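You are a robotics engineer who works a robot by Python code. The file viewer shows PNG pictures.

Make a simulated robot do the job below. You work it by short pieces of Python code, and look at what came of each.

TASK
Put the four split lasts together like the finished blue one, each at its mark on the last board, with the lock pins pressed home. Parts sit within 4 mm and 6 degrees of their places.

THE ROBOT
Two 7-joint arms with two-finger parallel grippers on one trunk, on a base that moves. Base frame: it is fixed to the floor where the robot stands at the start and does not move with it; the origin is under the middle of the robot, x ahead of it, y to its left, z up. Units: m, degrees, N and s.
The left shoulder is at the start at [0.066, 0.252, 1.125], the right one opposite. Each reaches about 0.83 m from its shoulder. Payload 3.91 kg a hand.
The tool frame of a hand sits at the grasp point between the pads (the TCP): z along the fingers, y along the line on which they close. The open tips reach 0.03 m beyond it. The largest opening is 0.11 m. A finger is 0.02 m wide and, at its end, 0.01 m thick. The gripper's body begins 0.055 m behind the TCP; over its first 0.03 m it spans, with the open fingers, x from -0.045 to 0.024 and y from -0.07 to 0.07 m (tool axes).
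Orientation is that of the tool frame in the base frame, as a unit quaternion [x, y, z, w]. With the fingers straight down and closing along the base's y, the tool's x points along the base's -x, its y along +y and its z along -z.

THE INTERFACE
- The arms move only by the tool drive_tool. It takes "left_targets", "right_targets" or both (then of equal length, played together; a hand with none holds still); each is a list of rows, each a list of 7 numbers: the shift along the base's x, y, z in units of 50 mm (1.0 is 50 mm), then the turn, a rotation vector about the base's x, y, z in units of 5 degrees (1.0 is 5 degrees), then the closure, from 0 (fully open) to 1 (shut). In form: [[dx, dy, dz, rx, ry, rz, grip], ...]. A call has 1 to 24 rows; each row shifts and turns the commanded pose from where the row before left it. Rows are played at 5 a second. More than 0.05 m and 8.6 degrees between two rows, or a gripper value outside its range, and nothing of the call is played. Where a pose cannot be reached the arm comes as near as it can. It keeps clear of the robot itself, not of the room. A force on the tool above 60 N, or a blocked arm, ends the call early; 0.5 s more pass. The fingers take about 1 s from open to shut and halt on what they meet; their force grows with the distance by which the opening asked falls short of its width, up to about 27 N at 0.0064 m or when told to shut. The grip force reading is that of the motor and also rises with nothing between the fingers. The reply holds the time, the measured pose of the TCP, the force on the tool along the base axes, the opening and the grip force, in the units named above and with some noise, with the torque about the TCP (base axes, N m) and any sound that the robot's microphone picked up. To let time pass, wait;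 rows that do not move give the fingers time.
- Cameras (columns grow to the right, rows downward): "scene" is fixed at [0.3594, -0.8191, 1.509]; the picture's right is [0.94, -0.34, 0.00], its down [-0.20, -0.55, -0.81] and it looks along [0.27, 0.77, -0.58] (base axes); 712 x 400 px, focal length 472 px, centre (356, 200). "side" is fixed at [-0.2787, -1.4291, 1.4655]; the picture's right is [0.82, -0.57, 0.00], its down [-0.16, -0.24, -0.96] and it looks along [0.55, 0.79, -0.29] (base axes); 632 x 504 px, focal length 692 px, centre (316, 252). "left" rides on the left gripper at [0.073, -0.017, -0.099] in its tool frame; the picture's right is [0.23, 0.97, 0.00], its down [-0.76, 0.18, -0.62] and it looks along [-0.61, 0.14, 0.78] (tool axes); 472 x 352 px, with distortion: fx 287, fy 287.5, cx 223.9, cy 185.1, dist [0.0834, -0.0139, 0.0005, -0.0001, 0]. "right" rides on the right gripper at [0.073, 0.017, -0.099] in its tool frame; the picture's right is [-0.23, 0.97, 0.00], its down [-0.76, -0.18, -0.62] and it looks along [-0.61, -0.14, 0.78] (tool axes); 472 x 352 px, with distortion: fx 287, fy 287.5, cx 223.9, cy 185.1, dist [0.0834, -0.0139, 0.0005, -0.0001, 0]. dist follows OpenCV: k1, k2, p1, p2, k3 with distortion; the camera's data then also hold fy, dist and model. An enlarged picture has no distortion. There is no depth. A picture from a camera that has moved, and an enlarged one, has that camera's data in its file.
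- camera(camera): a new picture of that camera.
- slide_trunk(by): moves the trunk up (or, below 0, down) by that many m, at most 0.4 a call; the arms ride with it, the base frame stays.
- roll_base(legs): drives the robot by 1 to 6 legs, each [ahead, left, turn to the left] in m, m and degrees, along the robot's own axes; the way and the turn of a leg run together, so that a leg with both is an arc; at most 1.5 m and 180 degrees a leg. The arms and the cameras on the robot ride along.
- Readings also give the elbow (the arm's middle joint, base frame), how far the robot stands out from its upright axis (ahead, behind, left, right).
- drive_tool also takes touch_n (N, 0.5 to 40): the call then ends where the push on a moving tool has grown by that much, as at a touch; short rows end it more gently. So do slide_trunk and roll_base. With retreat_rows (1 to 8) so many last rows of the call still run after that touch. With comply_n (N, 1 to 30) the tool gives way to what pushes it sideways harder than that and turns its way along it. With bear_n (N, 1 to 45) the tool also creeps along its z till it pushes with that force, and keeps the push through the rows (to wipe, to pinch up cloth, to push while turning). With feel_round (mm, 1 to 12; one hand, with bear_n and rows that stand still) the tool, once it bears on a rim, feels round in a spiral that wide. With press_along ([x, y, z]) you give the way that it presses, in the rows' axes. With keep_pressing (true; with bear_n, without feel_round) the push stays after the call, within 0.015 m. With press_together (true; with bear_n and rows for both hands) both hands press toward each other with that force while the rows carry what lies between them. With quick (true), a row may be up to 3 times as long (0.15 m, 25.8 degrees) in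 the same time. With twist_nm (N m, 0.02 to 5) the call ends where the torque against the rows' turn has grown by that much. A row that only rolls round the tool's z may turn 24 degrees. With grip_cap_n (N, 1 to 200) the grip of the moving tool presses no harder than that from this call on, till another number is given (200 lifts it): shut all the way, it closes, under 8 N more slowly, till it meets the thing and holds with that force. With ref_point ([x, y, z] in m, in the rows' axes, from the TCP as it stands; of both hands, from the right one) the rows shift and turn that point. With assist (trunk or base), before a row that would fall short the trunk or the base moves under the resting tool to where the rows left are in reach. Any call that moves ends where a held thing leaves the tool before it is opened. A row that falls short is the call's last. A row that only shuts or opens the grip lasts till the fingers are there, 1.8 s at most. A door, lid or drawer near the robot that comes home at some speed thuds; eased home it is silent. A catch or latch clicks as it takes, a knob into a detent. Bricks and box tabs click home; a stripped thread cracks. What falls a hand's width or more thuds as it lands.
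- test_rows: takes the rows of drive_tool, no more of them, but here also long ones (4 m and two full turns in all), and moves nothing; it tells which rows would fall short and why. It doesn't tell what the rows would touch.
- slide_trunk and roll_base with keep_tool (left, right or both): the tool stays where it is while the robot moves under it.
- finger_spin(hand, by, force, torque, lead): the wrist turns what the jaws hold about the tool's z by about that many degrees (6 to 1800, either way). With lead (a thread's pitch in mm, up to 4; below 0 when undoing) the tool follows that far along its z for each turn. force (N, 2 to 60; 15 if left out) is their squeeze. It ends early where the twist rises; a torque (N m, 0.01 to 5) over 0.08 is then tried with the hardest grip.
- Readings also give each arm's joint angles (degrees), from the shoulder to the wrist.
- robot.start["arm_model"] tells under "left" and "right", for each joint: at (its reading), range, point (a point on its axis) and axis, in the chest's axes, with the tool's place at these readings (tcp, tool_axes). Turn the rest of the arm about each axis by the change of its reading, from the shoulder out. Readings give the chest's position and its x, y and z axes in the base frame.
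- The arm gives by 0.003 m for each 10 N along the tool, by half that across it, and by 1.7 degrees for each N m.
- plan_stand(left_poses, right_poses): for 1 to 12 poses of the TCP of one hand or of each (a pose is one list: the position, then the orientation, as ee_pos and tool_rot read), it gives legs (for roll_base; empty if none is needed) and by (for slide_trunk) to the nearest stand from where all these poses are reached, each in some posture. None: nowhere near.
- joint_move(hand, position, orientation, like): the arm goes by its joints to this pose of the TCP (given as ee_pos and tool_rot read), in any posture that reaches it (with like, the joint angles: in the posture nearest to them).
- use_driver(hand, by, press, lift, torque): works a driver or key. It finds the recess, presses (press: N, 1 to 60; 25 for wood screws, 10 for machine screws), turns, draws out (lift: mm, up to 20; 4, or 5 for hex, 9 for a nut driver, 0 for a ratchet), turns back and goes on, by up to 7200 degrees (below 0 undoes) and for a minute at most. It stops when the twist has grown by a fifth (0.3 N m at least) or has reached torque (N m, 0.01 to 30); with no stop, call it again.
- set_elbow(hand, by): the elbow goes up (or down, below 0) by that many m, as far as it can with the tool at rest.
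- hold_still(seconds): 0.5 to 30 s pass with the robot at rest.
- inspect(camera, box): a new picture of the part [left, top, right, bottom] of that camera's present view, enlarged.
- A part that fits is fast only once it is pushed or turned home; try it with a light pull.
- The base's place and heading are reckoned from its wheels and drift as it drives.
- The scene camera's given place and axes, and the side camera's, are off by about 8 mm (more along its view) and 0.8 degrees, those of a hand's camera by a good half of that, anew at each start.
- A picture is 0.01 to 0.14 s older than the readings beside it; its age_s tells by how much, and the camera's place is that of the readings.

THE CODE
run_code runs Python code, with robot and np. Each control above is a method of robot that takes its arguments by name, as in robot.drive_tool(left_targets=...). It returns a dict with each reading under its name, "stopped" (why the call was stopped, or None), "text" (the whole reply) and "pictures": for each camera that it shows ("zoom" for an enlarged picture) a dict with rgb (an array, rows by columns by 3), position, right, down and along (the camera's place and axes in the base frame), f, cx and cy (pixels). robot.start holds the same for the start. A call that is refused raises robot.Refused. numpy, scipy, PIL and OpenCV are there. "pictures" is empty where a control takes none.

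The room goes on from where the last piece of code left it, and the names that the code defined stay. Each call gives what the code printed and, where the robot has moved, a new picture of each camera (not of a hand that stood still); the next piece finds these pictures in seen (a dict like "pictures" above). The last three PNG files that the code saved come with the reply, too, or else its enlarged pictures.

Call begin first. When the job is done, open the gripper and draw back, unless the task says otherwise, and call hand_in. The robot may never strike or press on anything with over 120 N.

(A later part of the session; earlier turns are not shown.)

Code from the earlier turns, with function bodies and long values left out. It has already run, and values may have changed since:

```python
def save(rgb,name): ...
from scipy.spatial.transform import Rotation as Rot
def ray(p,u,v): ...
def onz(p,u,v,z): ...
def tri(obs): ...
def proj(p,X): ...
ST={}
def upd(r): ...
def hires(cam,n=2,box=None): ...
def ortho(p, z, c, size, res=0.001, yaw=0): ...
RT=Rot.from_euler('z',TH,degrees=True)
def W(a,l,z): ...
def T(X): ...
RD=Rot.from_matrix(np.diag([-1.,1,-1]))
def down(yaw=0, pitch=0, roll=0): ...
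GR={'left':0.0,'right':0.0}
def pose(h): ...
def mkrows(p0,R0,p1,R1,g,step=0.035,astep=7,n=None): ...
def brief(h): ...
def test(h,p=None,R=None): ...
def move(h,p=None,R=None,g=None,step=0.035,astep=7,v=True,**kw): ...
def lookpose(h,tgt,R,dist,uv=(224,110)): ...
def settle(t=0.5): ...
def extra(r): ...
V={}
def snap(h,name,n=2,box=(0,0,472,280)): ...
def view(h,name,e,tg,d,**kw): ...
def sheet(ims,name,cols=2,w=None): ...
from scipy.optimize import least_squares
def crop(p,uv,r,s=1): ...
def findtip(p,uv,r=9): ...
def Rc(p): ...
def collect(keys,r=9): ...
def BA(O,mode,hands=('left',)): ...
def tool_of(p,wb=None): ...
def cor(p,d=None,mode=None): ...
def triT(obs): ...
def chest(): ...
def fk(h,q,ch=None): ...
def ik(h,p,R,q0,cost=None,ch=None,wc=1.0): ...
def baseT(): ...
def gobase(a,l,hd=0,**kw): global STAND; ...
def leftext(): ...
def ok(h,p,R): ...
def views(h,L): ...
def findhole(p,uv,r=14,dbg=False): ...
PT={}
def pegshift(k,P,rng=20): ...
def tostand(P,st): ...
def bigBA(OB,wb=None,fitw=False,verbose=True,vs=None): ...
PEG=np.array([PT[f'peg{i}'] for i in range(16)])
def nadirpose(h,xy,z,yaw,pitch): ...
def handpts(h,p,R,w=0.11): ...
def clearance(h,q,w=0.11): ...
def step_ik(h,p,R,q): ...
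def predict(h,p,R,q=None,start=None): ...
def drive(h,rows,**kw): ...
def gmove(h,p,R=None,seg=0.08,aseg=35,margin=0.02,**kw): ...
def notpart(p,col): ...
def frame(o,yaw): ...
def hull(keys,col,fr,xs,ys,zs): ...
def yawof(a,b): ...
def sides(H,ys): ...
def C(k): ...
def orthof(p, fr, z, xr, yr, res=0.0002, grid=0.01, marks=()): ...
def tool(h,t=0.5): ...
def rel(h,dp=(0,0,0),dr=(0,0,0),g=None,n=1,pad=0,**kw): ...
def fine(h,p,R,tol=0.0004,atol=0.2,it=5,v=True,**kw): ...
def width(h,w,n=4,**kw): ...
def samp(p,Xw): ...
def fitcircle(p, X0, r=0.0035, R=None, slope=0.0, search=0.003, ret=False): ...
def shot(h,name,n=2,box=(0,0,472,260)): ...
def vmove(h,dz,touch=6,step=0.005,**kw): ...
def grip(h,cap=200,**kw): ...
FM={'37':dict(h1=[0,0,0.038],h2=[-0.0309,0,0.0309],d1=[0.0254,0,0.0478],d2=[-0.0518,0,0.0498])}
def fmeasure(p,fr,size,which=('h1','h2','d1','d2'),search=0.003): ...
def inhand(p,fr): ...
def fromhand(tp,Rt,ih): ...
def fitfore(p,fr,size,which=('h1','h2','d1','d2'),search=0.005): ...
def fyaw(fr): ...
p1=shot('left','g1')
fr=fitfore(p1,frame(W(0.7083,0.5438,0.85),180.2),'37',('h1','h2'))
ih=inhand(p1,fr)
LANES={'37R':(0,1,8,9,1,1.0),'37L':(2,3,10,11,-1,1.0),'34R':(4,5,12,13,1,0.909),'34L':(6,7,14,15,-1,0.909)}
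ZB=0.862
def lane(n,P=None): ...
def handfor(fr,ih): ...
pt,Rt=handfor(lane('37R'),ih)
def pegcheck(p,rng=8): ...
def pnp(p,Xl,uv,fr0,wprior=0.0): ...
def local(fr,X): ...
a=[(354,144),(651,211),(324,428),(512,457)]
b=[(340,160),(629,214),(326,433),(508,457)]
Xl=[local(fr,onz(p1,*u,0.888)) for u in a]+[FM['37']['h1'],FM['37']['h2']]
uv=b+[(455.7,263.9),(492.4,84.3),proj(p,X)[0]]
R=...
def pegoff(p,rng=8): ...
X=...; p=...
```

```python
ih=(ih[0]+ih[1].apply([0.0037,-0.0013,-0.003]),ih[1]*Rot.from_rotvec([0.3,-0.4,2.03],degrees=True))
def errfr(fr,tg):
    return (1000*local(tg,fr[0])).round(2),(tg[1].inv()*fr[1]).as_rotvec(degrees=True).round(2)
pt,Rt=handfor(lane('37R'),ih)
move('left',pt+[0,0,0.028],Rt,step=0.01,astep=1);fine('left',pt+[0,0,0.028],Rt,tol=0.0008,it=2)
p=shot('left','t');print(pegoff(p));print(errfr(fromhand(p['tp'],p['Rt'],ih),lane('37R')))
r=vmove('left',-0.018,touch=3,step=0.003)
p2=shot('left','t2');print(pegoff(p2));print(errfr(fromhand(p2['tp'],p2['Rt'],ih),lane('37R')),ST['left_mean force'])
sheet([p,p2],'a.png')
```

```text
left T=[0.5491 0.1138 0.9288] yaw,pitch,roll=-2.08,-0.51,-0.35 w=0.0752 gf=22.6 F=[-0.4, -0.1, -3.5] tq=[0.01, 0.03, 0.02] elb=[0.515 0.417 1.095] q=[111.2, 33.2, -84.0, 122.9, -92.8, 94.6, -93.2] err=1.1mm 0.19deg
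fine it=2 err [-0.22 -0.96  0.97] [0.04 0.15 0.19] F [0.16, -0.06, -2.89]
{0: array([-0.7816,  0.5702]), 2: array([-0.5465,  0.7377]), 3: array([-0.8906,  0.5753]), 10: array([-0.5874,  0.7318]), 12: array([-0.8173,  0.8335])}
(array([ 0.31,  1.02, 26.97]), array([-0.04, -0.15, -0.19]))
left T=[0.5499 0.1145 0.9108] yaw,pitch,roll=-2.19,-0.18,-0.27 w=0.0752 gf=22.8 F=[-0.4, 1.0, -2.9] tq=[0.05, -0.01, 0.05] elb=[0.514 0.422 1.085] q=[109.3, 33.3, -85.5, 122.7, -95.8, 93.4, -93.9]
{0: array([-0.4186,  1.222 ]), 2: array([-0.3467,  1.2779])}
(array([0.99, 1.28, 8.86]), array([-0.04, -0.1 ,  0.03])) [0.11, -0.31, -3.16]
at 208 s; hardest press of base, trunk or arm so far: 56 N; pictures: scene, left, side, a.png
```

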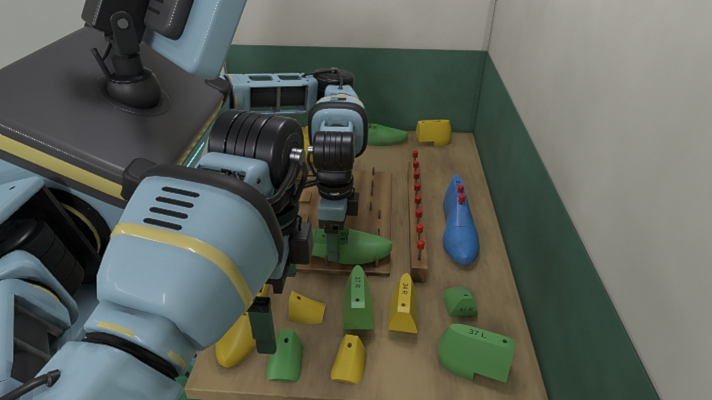

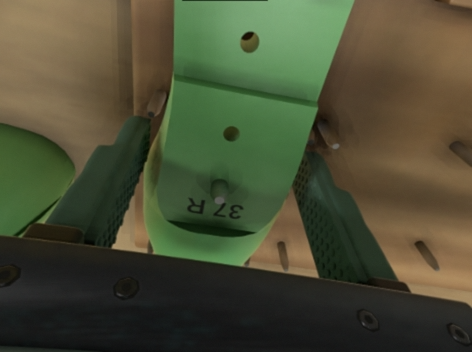

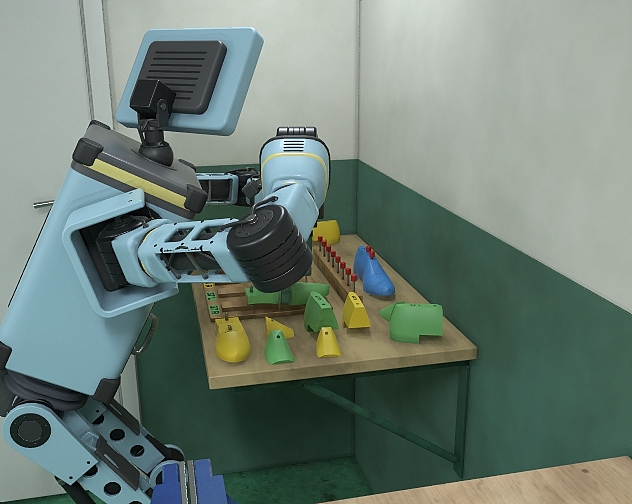

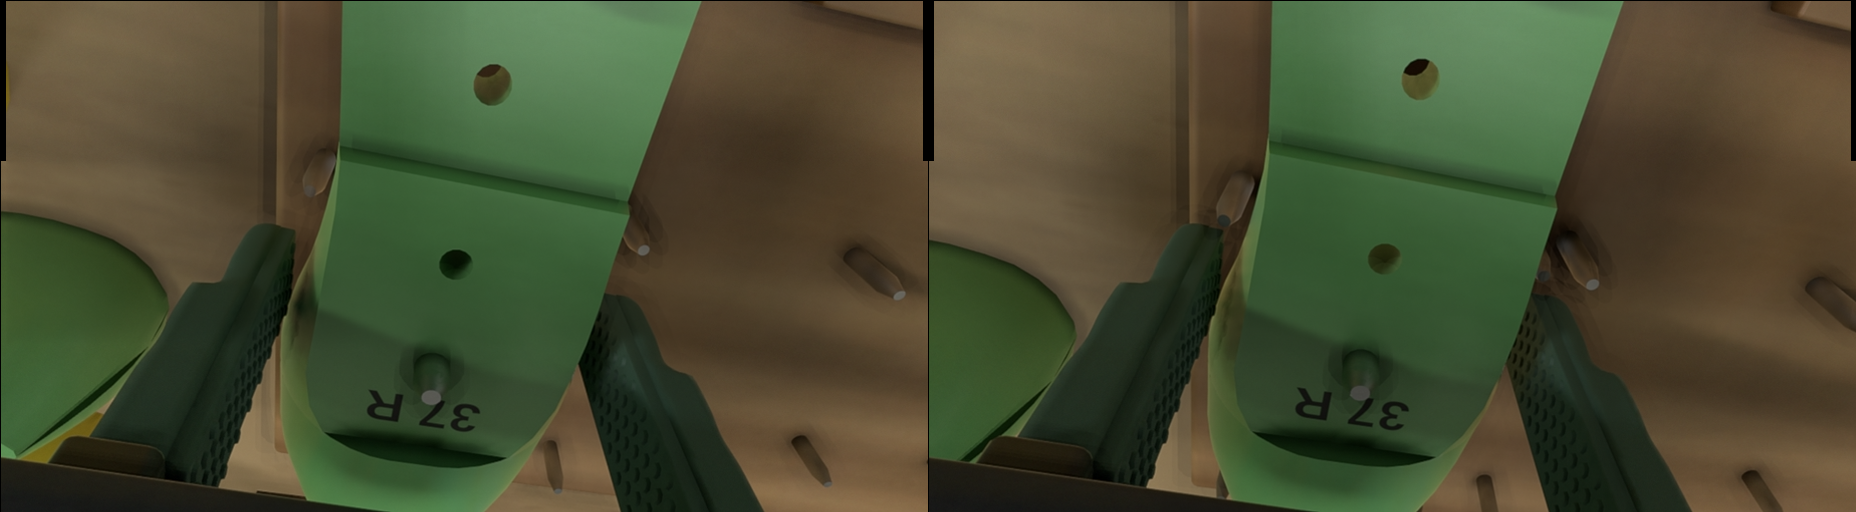

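```python
rel('left',W(-0.001,0,0),n=1)
for i in range(5):
    r=vmove('left',-0.003,touch=3,step=0.0015);settle();print(ST['left_mean force'],ST['left_torque'])
    if r['stopped'] or ST['left_mean force'][2]>-1.0: break
p2=shot('left','t2');print(pegoff(p2));print(errfr(fromhand(p2['tp'],p2['Rt'],ih),lane('37R')),ST['left_mean force'])
save(p2['rgb'],'a.png')
```

```text
left T=[0.5499 0.1129 0.9084] yaw,pitch,roll=-2.05,-0.20,-0.16 w=0.0752 gf=22.9 F=[0.7, 0.9, -3.3] tq=[0.04, -0.02, 0.04] elb=[0.511 0.419 1.083] q=[109.1, 33.2, -85.8, 122.7, -96.2, 93.3, -93.6]
[0.1, 0.46, -3.21] [0.04, -0.01, 0.07]
left T=[0.5504 0.1142 0.9048] yaw,pitch,roll=-2.30,-0.18,-0.27 w=0.0752 gf=23.2 F=[0.7, 0.1, -2.1] tq=[0.05, 0.05, 0.01] elb=[0.509 0.422 1.08 ] q=[108.8, 33.3, -86.0, 122.7, -96.6, 93.1, -93.9]
[-0.46, -0.41, -3.61] [0.04, 0.04, 0.0]
left T=[0.5482 0.1145 0.9019] yaw,pitch,roll=-2.30,-0.15,-0.38 w=0.0752 gf=22.9 F=[0.2, -0.6, -2.8] tq=[0.03, 0.06, 0.0] elb=[0.511 0.419 1.08 ] q=[108.4, 33.3, -86.2, 122.8, -97.1, 92.8, -93.9]
[0.08, -0.01, -2.92] [0.0, 0.07, 0.05]
  >> stopped in row 2 (left hand): the force on the tool changed by as much as was asked; the commanded pose now lies on the row's line, as far along as the tool got ["stopped in row 2 (left hand): the force on the tool changed by as much as was asked; the commanded pose now lies on the row's line, as far along as the tool got"]
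left T=[0.5482 0.1144 0.9019] yaw,pitch,roll=-2.30,-0.04,-0.36 w=0.0752 gf=22.5 F=[0.5, 0.8, -3.0] tq=[-0.03, 0.02, -0.02] elb=[0.514 0.422 1.078] q=[108.4, 33.4, -86.2, 122.8, -97.2, 92.8, -93.8]
[-0.07, 0.16, -2.7] [0.0, -0.02, 0.0]
{2: array([-1.2485,  0.9218])}
(array([-0.81,  0.91, -0.06]), array([-0.11, -0.2 ,  0.01])) [0.26, 0.57, -2.83]
at 214 s; hardest press of base, trunk or arm so far: 56 N; pictures: scene, left, side, a.png
```

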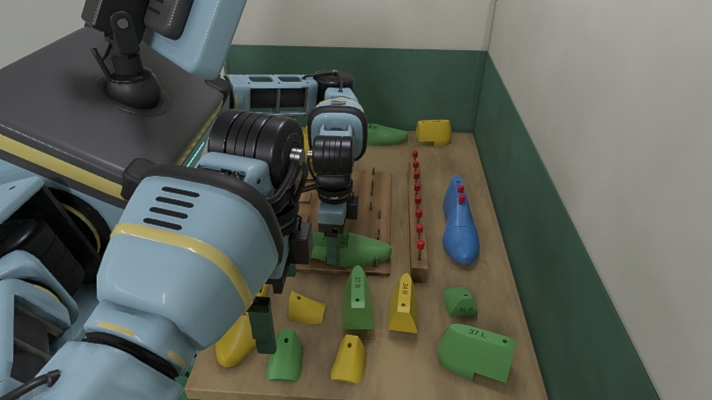

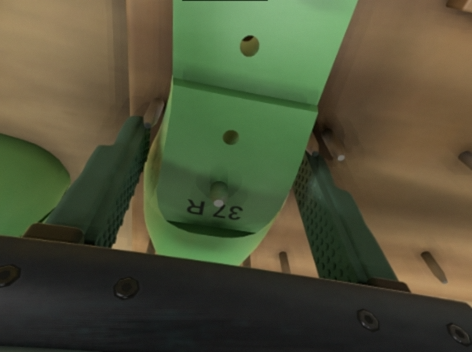

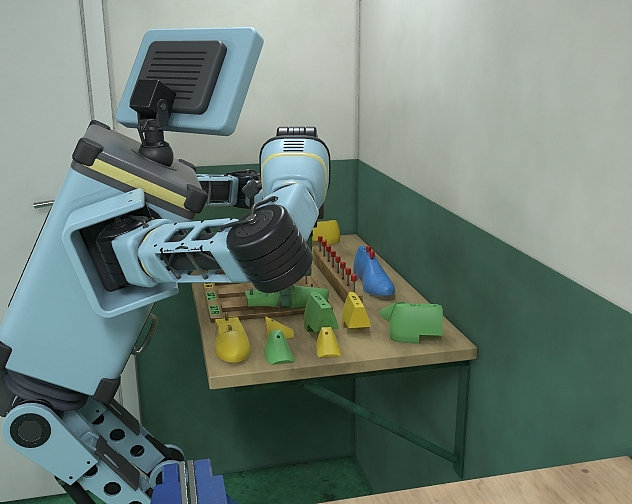

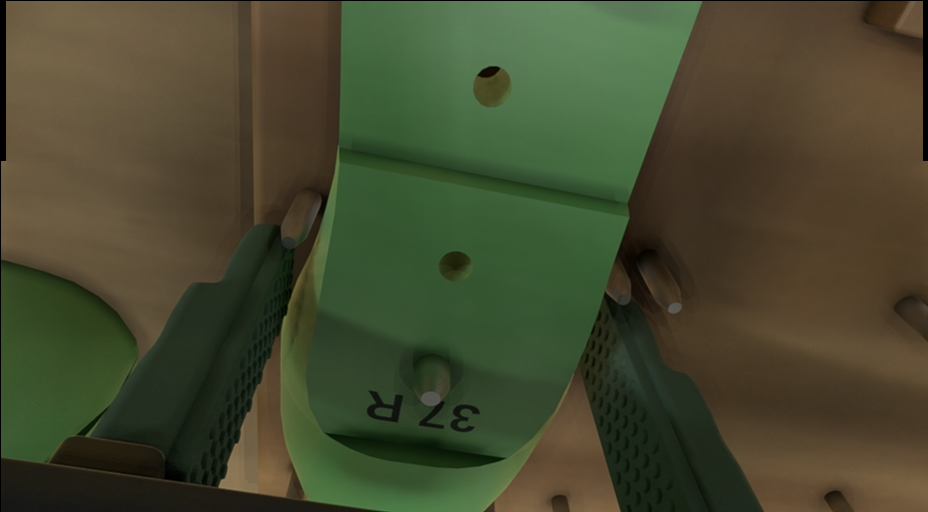

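```python
rel('left',W(0.0003,0,-0.0012),n=2);settle();print(ST['left_mean force'])
width('left',0.083,n=4)
vmove('left',0.06,touch=8)
width('left',0.11)
gmove('left',W(0.55,0.13,1.02),down(0,-15))
p=shot('left','t');D=pegoff(p);print(D)
f=fitfore(p,lane('37R'),'37');print(errfr(f,lane('37R')))
save(p['rgb'],'a.png')
```

```text
[0.27, 0.27, -0.66]
width 0.0831 gf 0.0 F [-0.7, 0.4, -0.8]
left T=[0.5489 0.1117 0.9612] yaw,pitch,roll=-2.41,-0.25,0.06 w=0.0831 gf=0.0 F=[-0.7, 0.1, 0.1] tq=[-0.05, 0.01, -0.04] elb=[0.517 0.416 1.111] q=[113.8, 32.5, -80.9, 122.7, -88.8, 97.8, -92.9]
width 0.11 gf 0.0 F [0.8, -0.3, -0.1]
left T=[0.5507 0.1311 1.0198] yaw,pitch,roll=0.16,-15.17,-0.28 w=0.11 gf=0.1 F=[-0.3, 0.3, -0.8] tq=[0.01, 0.0, 0.0] elb=[0.512 0.421 1.142] q=[120.3, 33.7, -79.1, 112.4, -68.0, 102.6, -97.7] err=1.3mm 0.39deg
{0: array([0.5978, 0.7234]), 1: array([0.4761, 0.4906]), 2: array([0.3784, 0.5955]), 3: array([0.2681, 0.2915]), 4: array([0.2326, 0.3261]), 5: array([0.1196, 0.2652]), 8: array([0.3577, 0.653 ]), 9: array([0.3144, 0.3997]), 10: array([0.3344, 0.5871]), 11: array([0.2146, 0.5357]), 14: array([0.0458, 0.3701])}
   h1 local [1.03 0.11] 3.18 0.03 px [389.9 170.3]
   h2 local [1.04 0.16] 3.16 0.027 px [406.3  83.6]
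   d1 local [0.8  0.04] 2.03 0.024 px [376.4 241. ]
   d2 local [1.31 0.29] 2.03 0.022 px [419.1  12.8]
fore at [0.5265 0.111 ] yaw -0.28 res [[-0.01, 0.0], [-0.01, -0.04], [-0.24, 0.01], [0.27, 0.02]]
(array([1.05, 0.11, 0.  ]), array([ 0.  ,  0.  , -0.17]))
at 222 s; hardest press of base, trunk or arm so far: 56 N; pictures: scene, left, side, a.png
```

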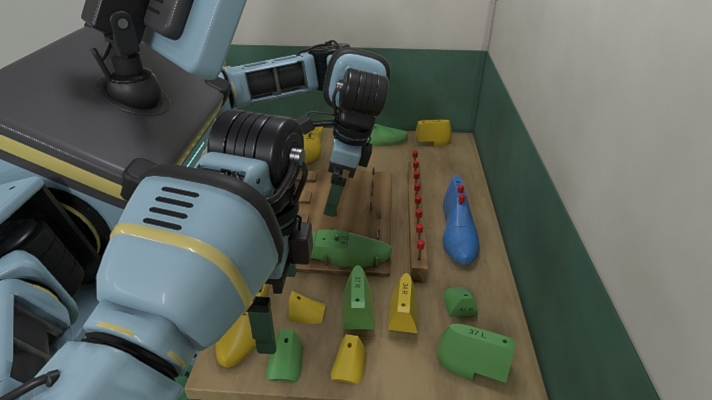

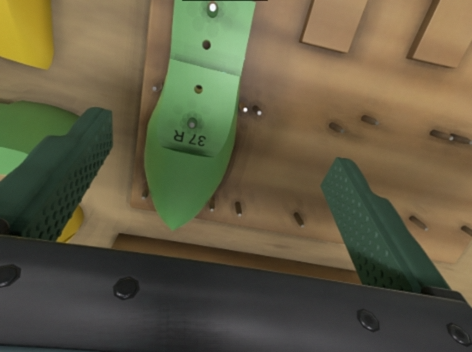

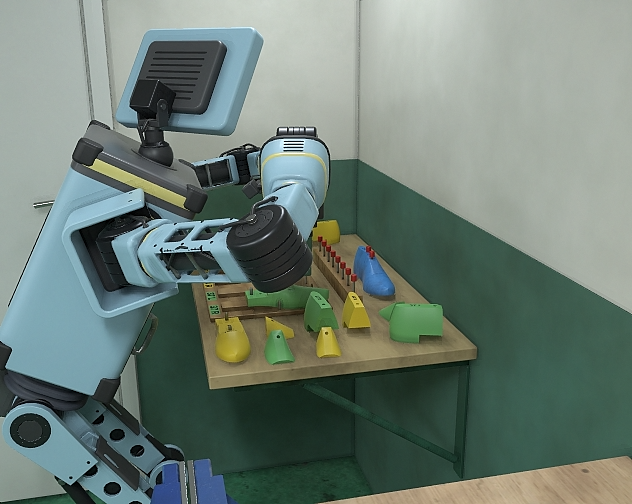

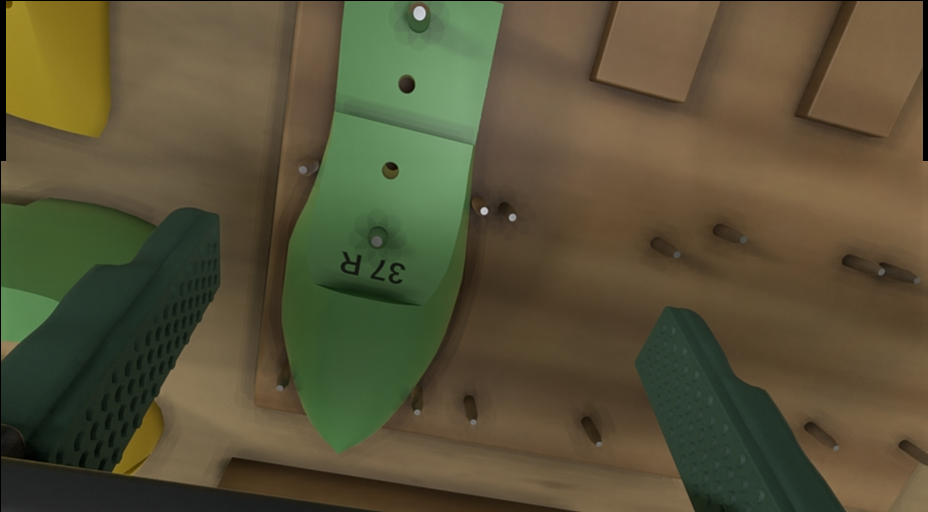

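```python
FP={'37R':f}
gmove('left',W(0.60,0.45,1.02),down(90,5))
gmove('left',W(0.594,0.61,0.99),down(90,5))
width('left',0.03)
p=shot('left','t');save(p['rgb'],'a.png')
fr=fitfore(p,frame([*PT['F37L.h1'][:2],0.85],0),'37',('h1','h2','d2'))
d1=fr[0]+fr[1].apply(FM['37']['d1']);print(T(d1))
R=down(90,5);tip=np.array([*d1[:2],0.8905])+W(0,-0.003,0);pg=tip-R.apply([0,0,0.03]);print(T(pg),predict('left',pg,R))
```

```text
left T=[0.5962 0.4496 1.0195] yaw,pitch,roll=90.10,5.06,-0.08 w=0.11 gf=0.1 F=[0.0, 0.4, 0.2] tq=[0.01, -0.02, -0.02] elb=[0.333 0.575 1.139] q=[120.2, 75.4, -79.2, 109.3, -89.3, 105.1, -57.0] err=3.9mm 0.13deg
left T=[0.5938 0.6104 0.9877] yaw,pitch,roll=89.85,5.15,-0.13 w=0.11 gf=0.2 F=[0.9, -0.1, 0.0] tq=[0.01, 0.01, 0.03] elb=[0.29  0.589 1.132] q=[114.2, 83.0, -78.1, 87.9, -95.8, 98.8, -86.6] err=2.3mm 0.26deg
width 0.0303 gf 0.2 F [-0.3, 0.2, 0.0]
   h1 local [ 0.64 -0.79] 3.16 0.042 px [498.4 257.2]
   h2 local [ 0.72 -0.78] 3.15 0.044 px [572.  262.6]
   d2 local [ 1.24 -1.31] 2.0 0.06 px [631.2 300.4]
fore at [0.5695 0.6431] yaw 0.53 res [[-0.22, -0.09], [-0.15, 0.21], [0.37, -0.12]]
[0.5953 0.6433 0.8978]
[0.5953 0.6377 0.9204] ((np.float64(0.03588873622873772), 'wrist'), array([107.7726,  82.9466, -82.4055,  82.6591, -95.9211,  87.7601, -90.7022]))
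at 233 s; hardest press of base, trunk or arm so far: 56 N; pictures: scene, left, side, a.png
```

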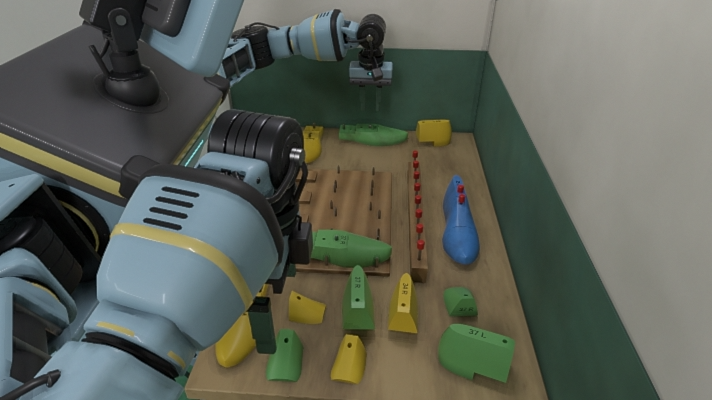

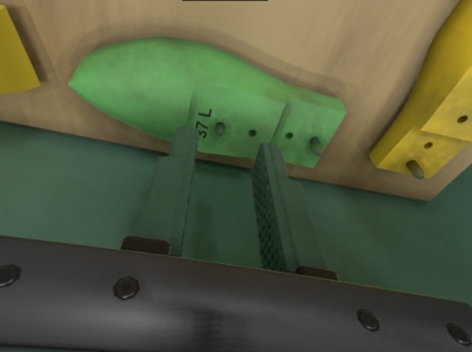

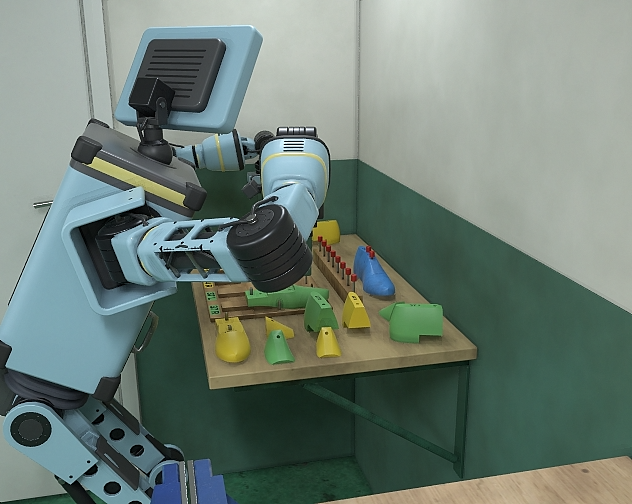

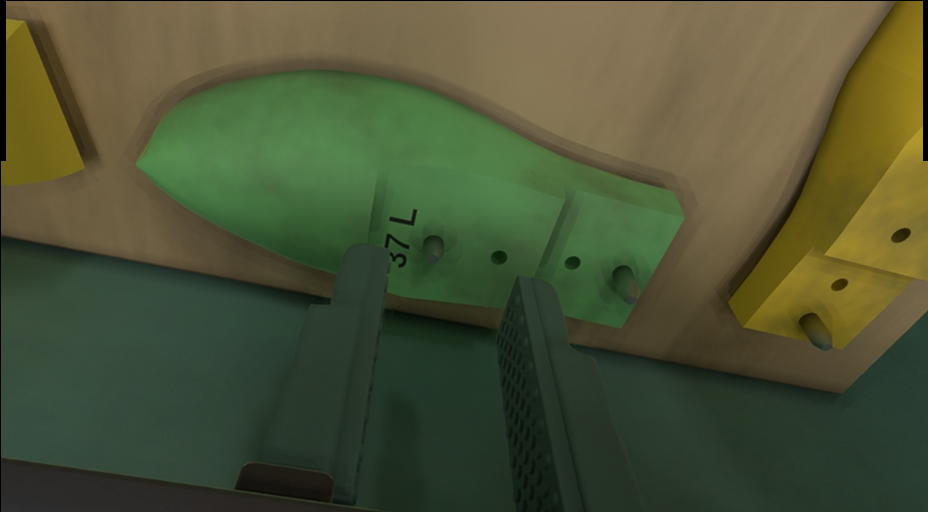

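```python
width('left',0.02)
gmove('left',pg+[0,0,0.025],R,step=0.015);fine('left',pg+[0,0,0.025],R,tol=0.001,it=2)
r=vmove('left',-0.024,touch=3,step=0.003)
tp,Rt=tool('left');print(T(tp+Rt.apply([0,0,0.03])))
grip('left',cap=20)
p=shot('left','t');save(p['rgb'],'a.png')
```

```text
width 0.0205 gf 0.2 F [0.0, -0.5, -0.5]
left T=[0.5949 0.639  0.9468] yaw,pitch,roll=90.35,5.02,0.07 w=0.0205 gf=0.0 F=[-0.1, 0.3, 0.1] tq=[-0.01, 0.01, -0.01] elb=[0.288 0.587 1.127] q=[109.7, 83.0, -79.8, 82.7, -96.3, 92.4, -90.8] err=2.0mm 0.36deg
fine it=2 err [ 0.29  0.02 -0.48] [-0.05 -0.04  0.05] F [-0.22, 0.23, -0.03]
left T=[0.5954 0.6351 0.9205] yaw,pitch,roll=89.84,4.96,-0.01 w=0.0205 gf=0.1 F=[0.7, 0.7, 0.2] tq=[-0.03, 0.02, -0.02] elb=[0.29  0.588 1.121] q=[106.7, 82.9, -80.9, 83.1, -96.2, 88.2, -90.4]
[0.5961 0.638  0.8904]
width 0.0074 gf 20.8 F [-0.11, 0.23, 0.03] tq [0.02, -0.02, -0.03]
at 242 s; hardest press of base, trunk or arm so far: 56 N; pictures: scene, left, side, a.png
```

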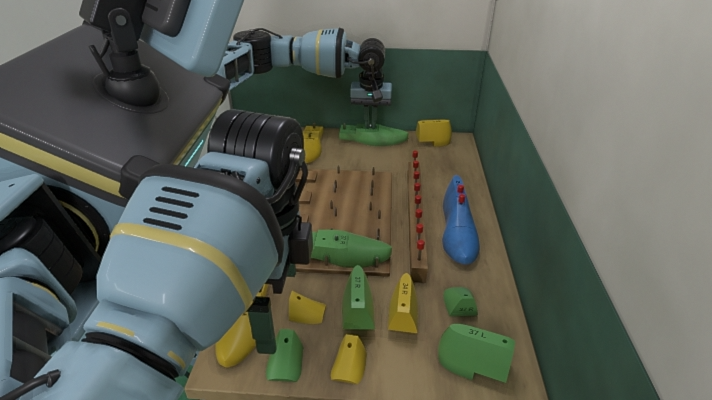

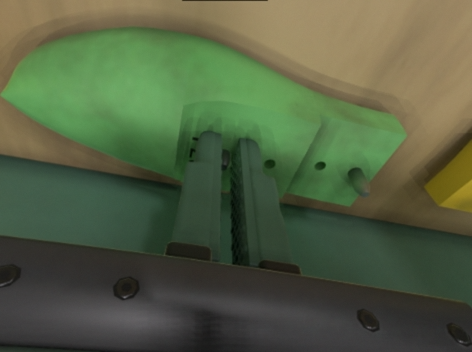

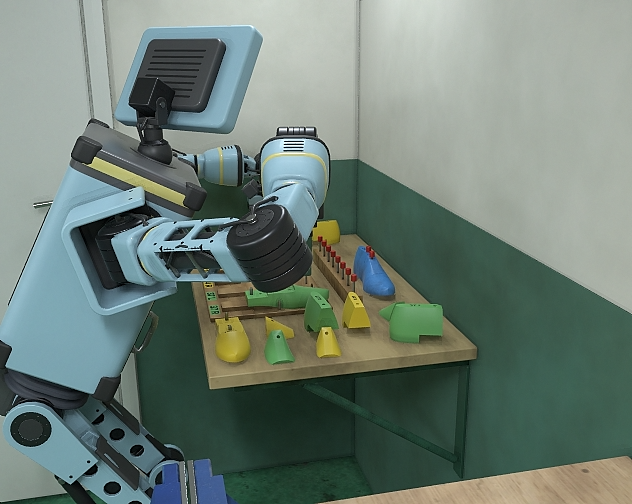

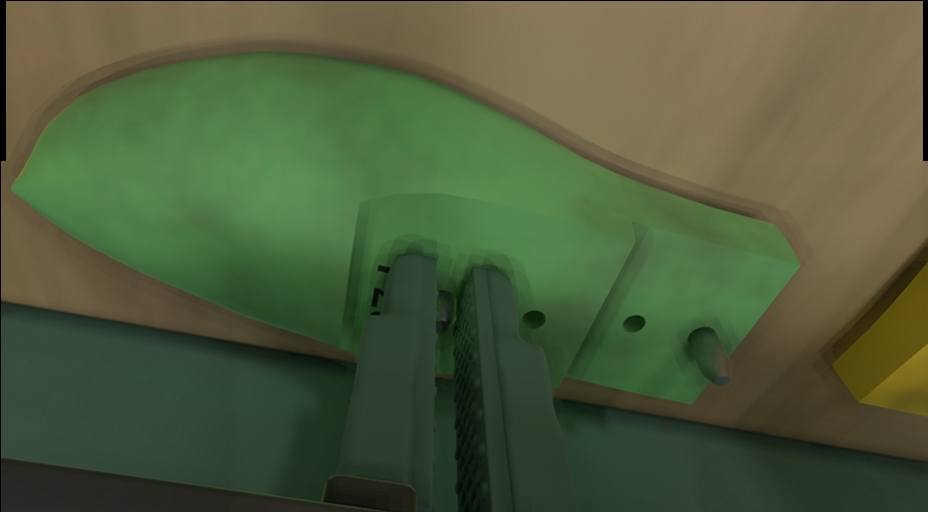

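```python
r=rel('left',W(0.015,-0.08,0.001),n=16,touch_n=10);print(brief('left'))
width('left',0.02,grip_cap_n=200)
vmove('left',0.06,touch=6)
width('left',0.09)
gmove('left',W(0.61,0.55,0.99),down(5))
p=shot('left','t');save(p['rgb'],'a.png')
```

```text
left T=[0.6112 0.5566 0.9223] yaw,pitch,roll=89.77,4.93,0.16 w=0.0074 gf=21.8 F=[0.2, 1.2, -3.1] tq=[-0.02, 0.02, -0.01] elb=[0.307 0.581 1.116] q=[105.7, 79.8, -79.2, 94.2, -96.9, 90.8, -76.6]
width 0.0205 gf 0.1 F [-0.3, 0.1, -0.4]
left T=[0.6107 0.5563 0.9836] yaw,pitch,roll=89.77,4.93,0.16 w=0.0205 gf=0.0 F=[0.6, 0.8, -1.0] tq=[0.02, -0.02, -0.02] elb=[0.306 0.581 1.132] q=[111.8, 79.4, -76.8, 93.8, -95.4, 99.1, -77.2]
width 0.0899 gf 0.0 F [0.4, -0.9, 0.6]
left T=[0.6109 0.5493 0.9889] yaw,pitch,roll=5.28,-0.03,0.23 w=0.0899 gf=0.0 F=[-1.0, 0.5, 0.4] tq=[-0.01, -0.01, -0.01] elb=[0.309 0.583 1.129] q=[109.0, 79.2, -72.2, 92.0, -91.5, 99.8, -162.8] err=1.6mm 0.36deg
at 258 s; hardest press of base, trunk or arm so far: 56 N; pictures: scene, left, side, a.png
```

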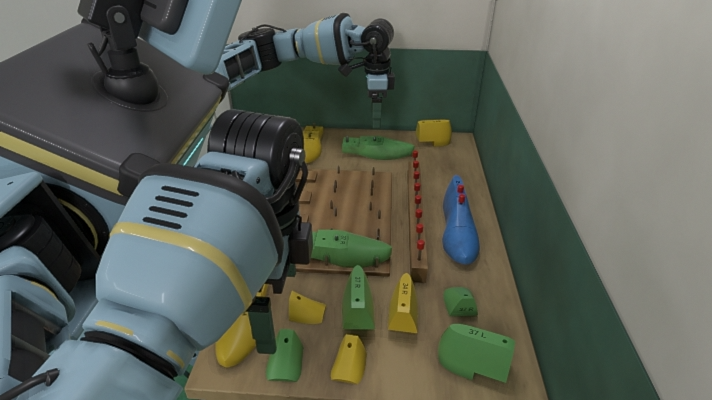

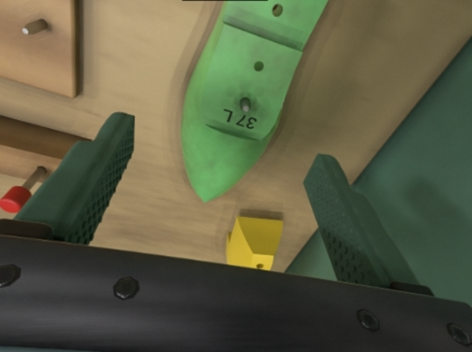

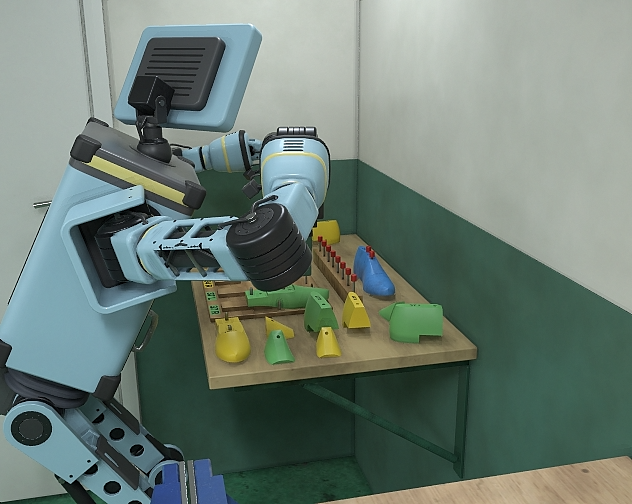

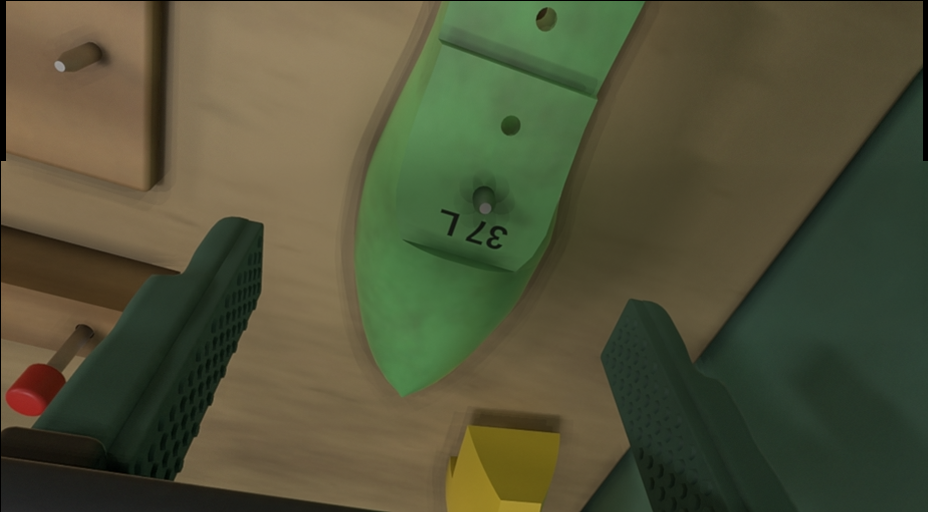

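```python
fr=fitfore(p,frame(onz(p,510,125,0.888)-[0,0,0.038],0),'37',('h1','h2','d1'),0.003)
def pickfore(h,fr,size,sg,x=0.032,wopen=0.09,flip=0,z=0.037):
    pg=fr[0]+fr[1].apply([x,sg*0.002,z]);Rg=down(fyaw(fr)+flip)
    assert ok(h,pg,Rg)
    width(h,wopen,grip_cap_n=200)
    gmove(h,pg+[0,0,0.055],Rg,step=0.02);fine(h,pg+[0,0,0.055],Rg,tol=0.001,it=2)
    r=vmove(h,-0.055,touch=5)
    if r['stopped']: raise RuntimeError('touch')
    fine(h,pg,Rg,tol=0.0012,it=1,touch_n=5)
    grip(h)
    p1=shot(h,'g1');fr=fitfore(p1,fr,size,('h1','h2'));ih=inhand(p1,fr)
    rel(h,(0,0,0.024),n=8);p2=shot(h,'g2');print(ST[h+'_mean force'],ST[h+'_torque'],ST[h+'_gripper_width'])
    fmeasure(p2,fromhand(p2['tp'],p2['Rt'],ih),size,('h1','h2'));sheet([p1,p2],'a.png')
    return ih
ih=pickfore('left',fr,'37',-1)
```

```text
h1 local [0.05 0.12] 3.2 0.006 px [510.3 125.3]
   h2 local [ 0.08 -0.03] 3.21 0.006 px [546.   19.1]
   d1 local [-0.07  0.31] 2.0 0.004 px [484.9 208. ]
fore at [0.5849 0.5639] yaw 0.34 res [[0.03, -0.03], [0.06, 0.01], [-0.09, 0.01]]
width 0.0899 gf 0.0 F [0.5, -0.3, 0.6]
left T=[0.6183 0.5626 0.9403] yaw,pitch,roll=0.04,-0.20,-0.16 w=0.0899 gf=0.0 F=[0.6, 0.9, 0.0] tq=[-0.01, -0.01, -0.02] elb=[0.307 0.581 1.112] q=[104.4, 78.8, -73.2, 88.8, -92.4, 93.8, -170.9] err=2.3mm 0.40deg
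fine it=2 err [ 0.53 -0.77 -0.84] [0.13 0.46 0.07] F [0.37, -0.36, 0.16]
left T=[0.6146 0.5628 0.888 ] yaw,pitch,roll=0.15,0.47,-0.02 w=0.0899 gf=0.0 F=[-0.4, 0.0, -0.4] tq=[0.01, -0.02, 0.01] elb=[0.305 0.584 1.102] q=[98.3, 79.5, -75.2, 89.4, -93.4, 85.2, -170.8]
fine it=1 err [-0.4  -0.94  0.51] [ 0.21 -0.11 -0.37] F [-0.11, -0.08, -0.05]
width 0.0783 gf 27.4 F [0.15, -0.01, 0.16] tq [-0.08, 0.01, 0.0]
   h1 local [0.72 0.31] 3.24 0.018 px [494.  243.3]
   h2 local [0.62 0.28] 3.23 0.02 px [546.4  49. ]
fore at [0.5855 0.5642] yaw 0.38 res [[0.05, 0.0], [-0.05, -0.0]]
[0.53, 0.19, -3.27] [0.02, -0.01, 0.04] 0.0783
   h1 local [0.01 0.  ] 3.24 0.018 px [494.1 243.1]
   h2 local [-0.08  0.02] 3.26 0.01 px [546.6  48.8]
at 271 s; hardest press of base, trunk or arm so far: 56 N; pictures: scene, left, side, a.png
```

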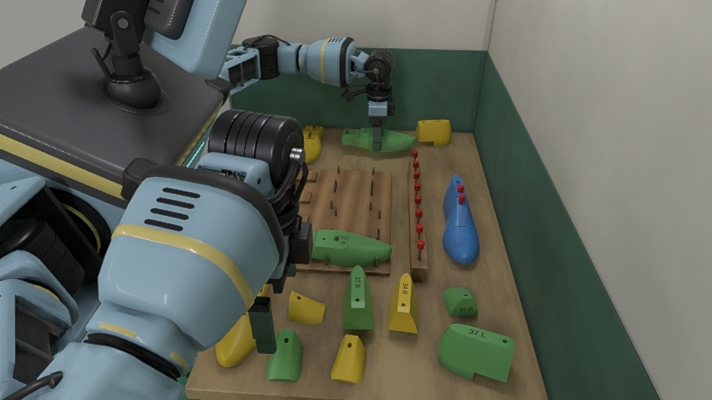

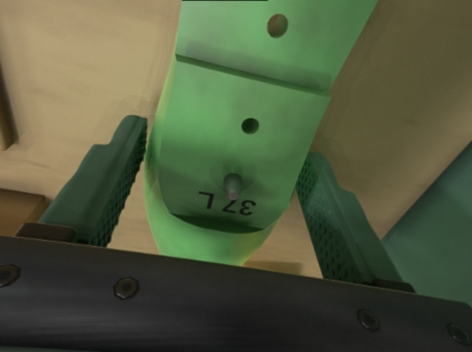

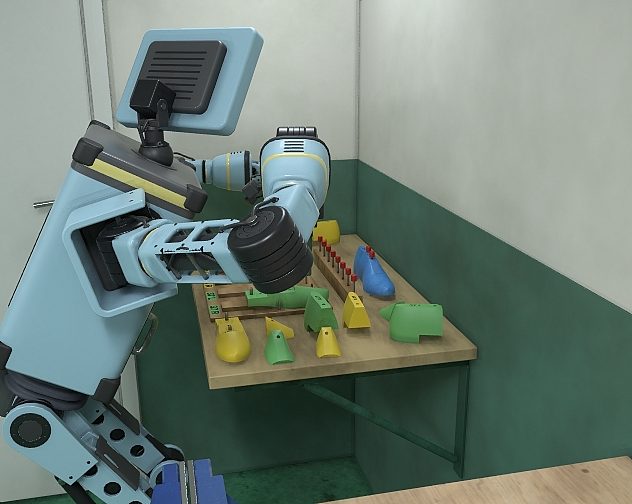

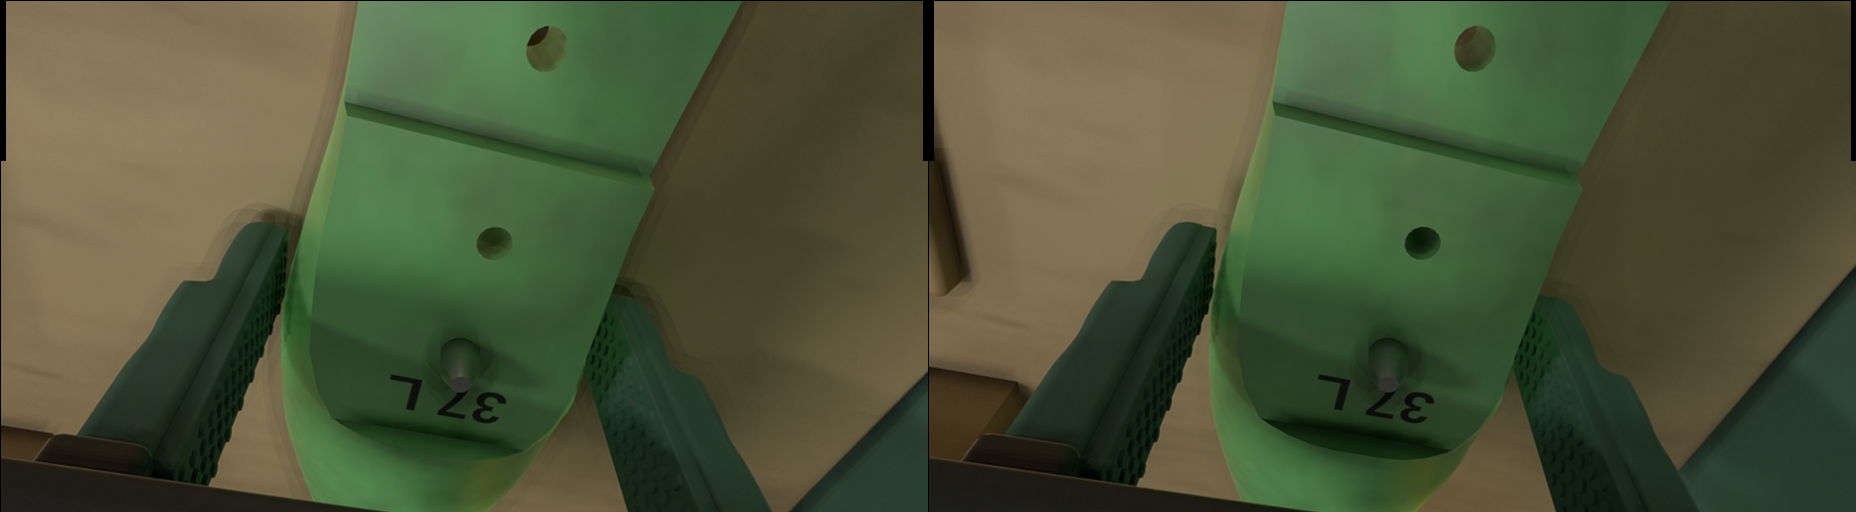

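```python
def carry(h,p,R=None,v=0.02,w=4.0,margin=0.02,verbose=True):
    # one smooth, checked move (ease in/out)
    p0,R0=pose(h);R=R0 if R is None else R
    (c,k),q=predict(h,p,R)
    if c<margin and c<clearance(h,ST[h+'_joint angles'])[0]-0.003: print('GUARD',c,k);raise RuntimeError('guard')
    assert ok(h,p,R)
    dp=p-p0;dr=np.degrees((R*R0.inv()).as_rotvec())
    n=max(3,int(np.ceil(1.5*max(np.linalg.norm(dp)/v,np.linalg.norm(dr)/w))))
    if n>24:
        m=int(np.ceil(n/24))
        for i in range(1,m+1): r=carry(h,p0+dp*i/m,Rot.from_rotvec(dr*i/m,degrees=True)*R0,v*1.06,w*1.06,margin,verbose and i==m)
        return r
    t=np.linspace(0,1,n+1);s=np.diff(3*t**2-2*t**3)
    r=drive(h,[[*map(float,dp*x/0.05),*map(float,dr*x/5),float(GR[h])] for x in s])
    e=np.linalg.norm(pose(h)[0]-p)
    if verbose: print(brief(h),f'err={e*1000:.1f}')
    if r['stopped'] or e>0.012: raise RuntimeError('stopped/short')
    return r
def hovercheck(h,ih,ln,size):
    p=shot(h,'t');D=pegoff(p);f=fromhand(p['tp'],p['Rt'],ih);fmeasure(p,f,size,('h1','h2'))
    off=np.median(np.array(list(D.values())),0) if D else np.zeros(2)
    e=errfr(f,lane(ln));print('pegs',list(D),'off',off.round(2),'err',e,'true xy',(e[0][:2]-off).round(2),'F',ST[h+'_mean force'],ST[h+'_gripper_width'])
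    return p,e[0][:2]-off,e
p,R=pose('left');carry('left',p+[0,0,0.06])
pt,Rt=handfor(lane('37L'),ih)
carry('left',pt+[0,0,0.075],Rt)
carry('left',pt+[0,0,0.035],Rt);fine('left',pt+[0,0,0.035],Rt,tol=0.0008,it=2)
p,exy,e=hovercheck('left',ih,'37L','37');save(p['rgb'],'a.png')
```

```text
left T=[0.6172 0.5627 0.9713] yaw,pitch,roll=0.62,-0.18,-0.27 w=0.0784 gf=26.9 F=[0.0, -0.3, -2.7] tq=[0.0, 0.02, 0.01] elb=[0.311 0.579 1.117] q=[105.3, 78.6, -69.0, 88.9, -92.5, 98.8, -170.2] err=1.3
left T=[0.5586 0.2045 0.9749] yaw,pitch,roll=0.40,-0.11,-0.02 w=0.0783 gf=26.9 F=[-0.5, 0.5, -3.5] tq=[0.03, 0.02, -0.02] elb=[0.461 0.492 1.103] q=[110.0, 48.1, -74.0, 126.4, -87.8, 101.3, -102.5] err=1.9
left T=[0.5565 0.2037 0.934 ] yaw,pitch,roll=0.29,-0.22,-0.04 w=0.0783 gf=26.8 F=[-0.7, 0.7, -2.7] tq=[0.01, -0.01, 0.0] elb=[0.456 0.495 1.081] q=[105.3, 48.6, -76.8, 127.0, -94.0, 98.0, -103.1] err=1.2
fine it=2 err [-0.65 -0.24 -0.58] [-0.22  0.34 -0.08] F [0.06, 0.26, -3.13]
   h1 local [-0.16 -0.06] 3.22 0.015 px [494.1 242.2]
   h2 local [-0.19 -0.02] 3.24 0.015 px [546.5  48. ]
pegs [2, 4, 8, 12, 14] off [-0.59 -0.19] err (array([ 0.87,  0.33, 35.41]), array([ 0.17, -0.31,  0.14])) true xy [1.46 0.52] F [-0.01, -0.29, -2.89] 0.0783
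at 283 s; hardest press of base, trunk or arm so far: 56 N; pictures: scene, left, side, a.png
```

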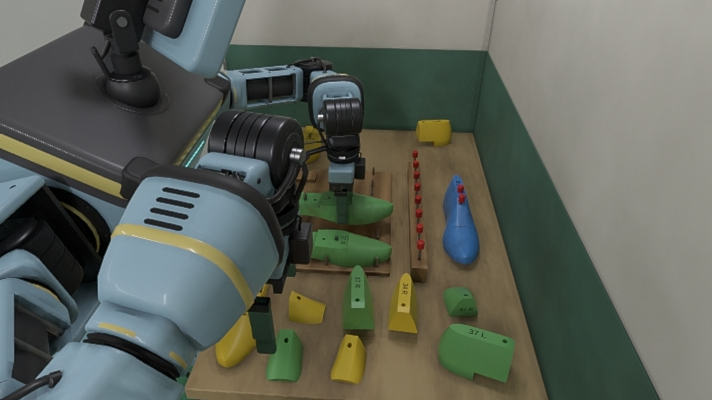

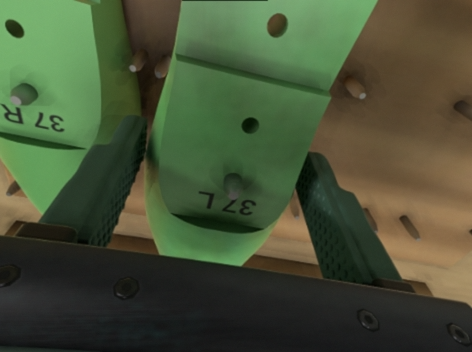

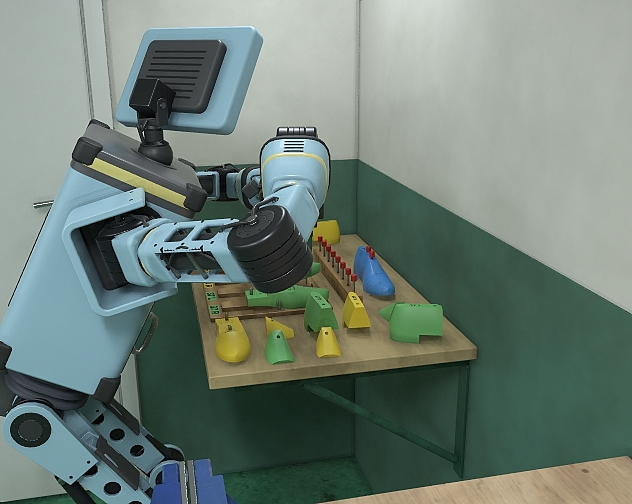

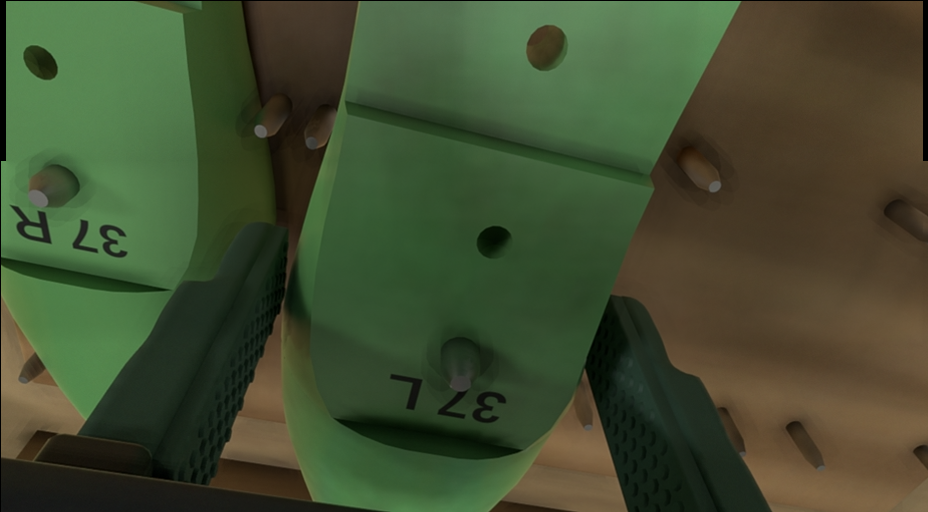

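```python
def pegoff(p,search=0.003,dbg=False):
    D={}
    for i in range(16):
        u=proj(p,PEG[i])[0]
        if not(20<u[0]<p['rgb'].shape[1]-20 and 15<u[1]<p['rgb'].shape[0]-15) or (PEG[i]-p['position'])@p['along']<0.03: continue
        g=np.arange(-search,search+1e-6,0.0003);GX,GY=np.meshgrid(g,g);off=RT.apply(np.stack([GX.ravel(),GY.ravel(),0*GX.ravel()],1))
        ang=np.linspace(0,2*np.pi,16,endpoint=False);d=np.stack([np.cos(ang),np.sin(ang),0*ang],1)
        f=lambda c:(c[...,2]-0.55*c[...,0])
        a=samp(p,PEG[i]+off[:,None]+d[None]*0.0009);b=samp(p,PEG[i]+off[:,None]+d[None]*0.0023)
        sc=np.percentile(f(a),20,axis=1)-np.percentile(f(b),80,axis=1);j=sc.argmax();col=a[j].mean(0)
        if sc[j]<6 or (col.max()-col.min())/col.max()>0.25: continue
        try: X,r,e=fitcircle(p,PEG[i]+off[j],0.0015,search=0.0004,ret=True)
        except ValueError: continue
        if dbg: print(i,sc[j],col,r,e)
        if 1.25<r<1.8 and e<0.09: D[i]=(T(X-PEG[i])[:2]*1000).round(2)
    return D
print(pegoff(p,dbg=True))
def lower(h,ih,ln,size,exy,z0):
    p=None
    for zt in(0.018,0.008):
        dz=zt-z0;r=rel(h,W(-exy[0]/1000-0.0003,-exy[1]/1000,dz),n=max(2,int(abs(dz)/0.003)),touch_n=4)
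        p,exy,e=hovercheck(h,ih,ln,size);z0=e[0][2]/1000
        if r['stopped']: return p,exy,e
        exy=exy*0.7
    return p,exy,e
p,exy,e=lower('left',ih,'37L','37',exy,e[0][2]/1000);save(p['rgb'],'a.png')
```

```text
1 35.647717 [97.398  96.5106 90.5101] 1.52 0.019
2 24.268112 [63.6238 62.9196 57.5567] 1.54 0.027
4 35.186592 [95.1101 93.9925 87.3974] 1.51 0.01
8 10.357388 [88.3403 85.071  74.0579] 1.51 0.037
12 22.687447 [90.1967 85.9781 77.6638] 1.46 0.032
13 9.021507 [74.5173 70.917  61.7514] 1.2 0.1
14 20.80804 [91.8963 87.6976 76.6862] 1.42 0.047
{1: array([-0.43,  0.15]), 2: array([-0.48,  0.2 ]), 4: array([-0.63, -0.22]), 8: array([-0.52,  0.35]), 12: array([-0.8 , -0.09]), 14: array([-0.93, -0.36])}
   h1 local [-0.2  -0.07] 3.22 0.024 px [494.1 242. ]
   h2 local [-0.21 -0.03] 3.23 0.018 px [546.5  47.9]
pegs [1, 2, 4, 12] off [-0.42  1.33] err (array([-1.37,  0.61, 17.52]), array([ 0.23, -0.29,  0.09])) true xy [-0.95 -0.72] F [0.12, 0.13, -3.33] 0.0783
   h1 local [-0.23 -0.08] 3.22 0.036 px [494.  241.9]
   h2 local [-0.23 -0.05] 3.22 0.016 px [546.4  47.7]
pegs [1, 2, 4, 10, 12] off [-0.28  0.04] err (array([-1.27, -0.58,  9.34]), array([ 0.09, -0.35,  0.15])) true xy [-0.99 -0.62] F [-0.25, -0.07, -2.97] 0.0783
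at 287 s; hardest press of base, trunk or arm so far: 56 N; pictures: scene, left, side, a.png
```

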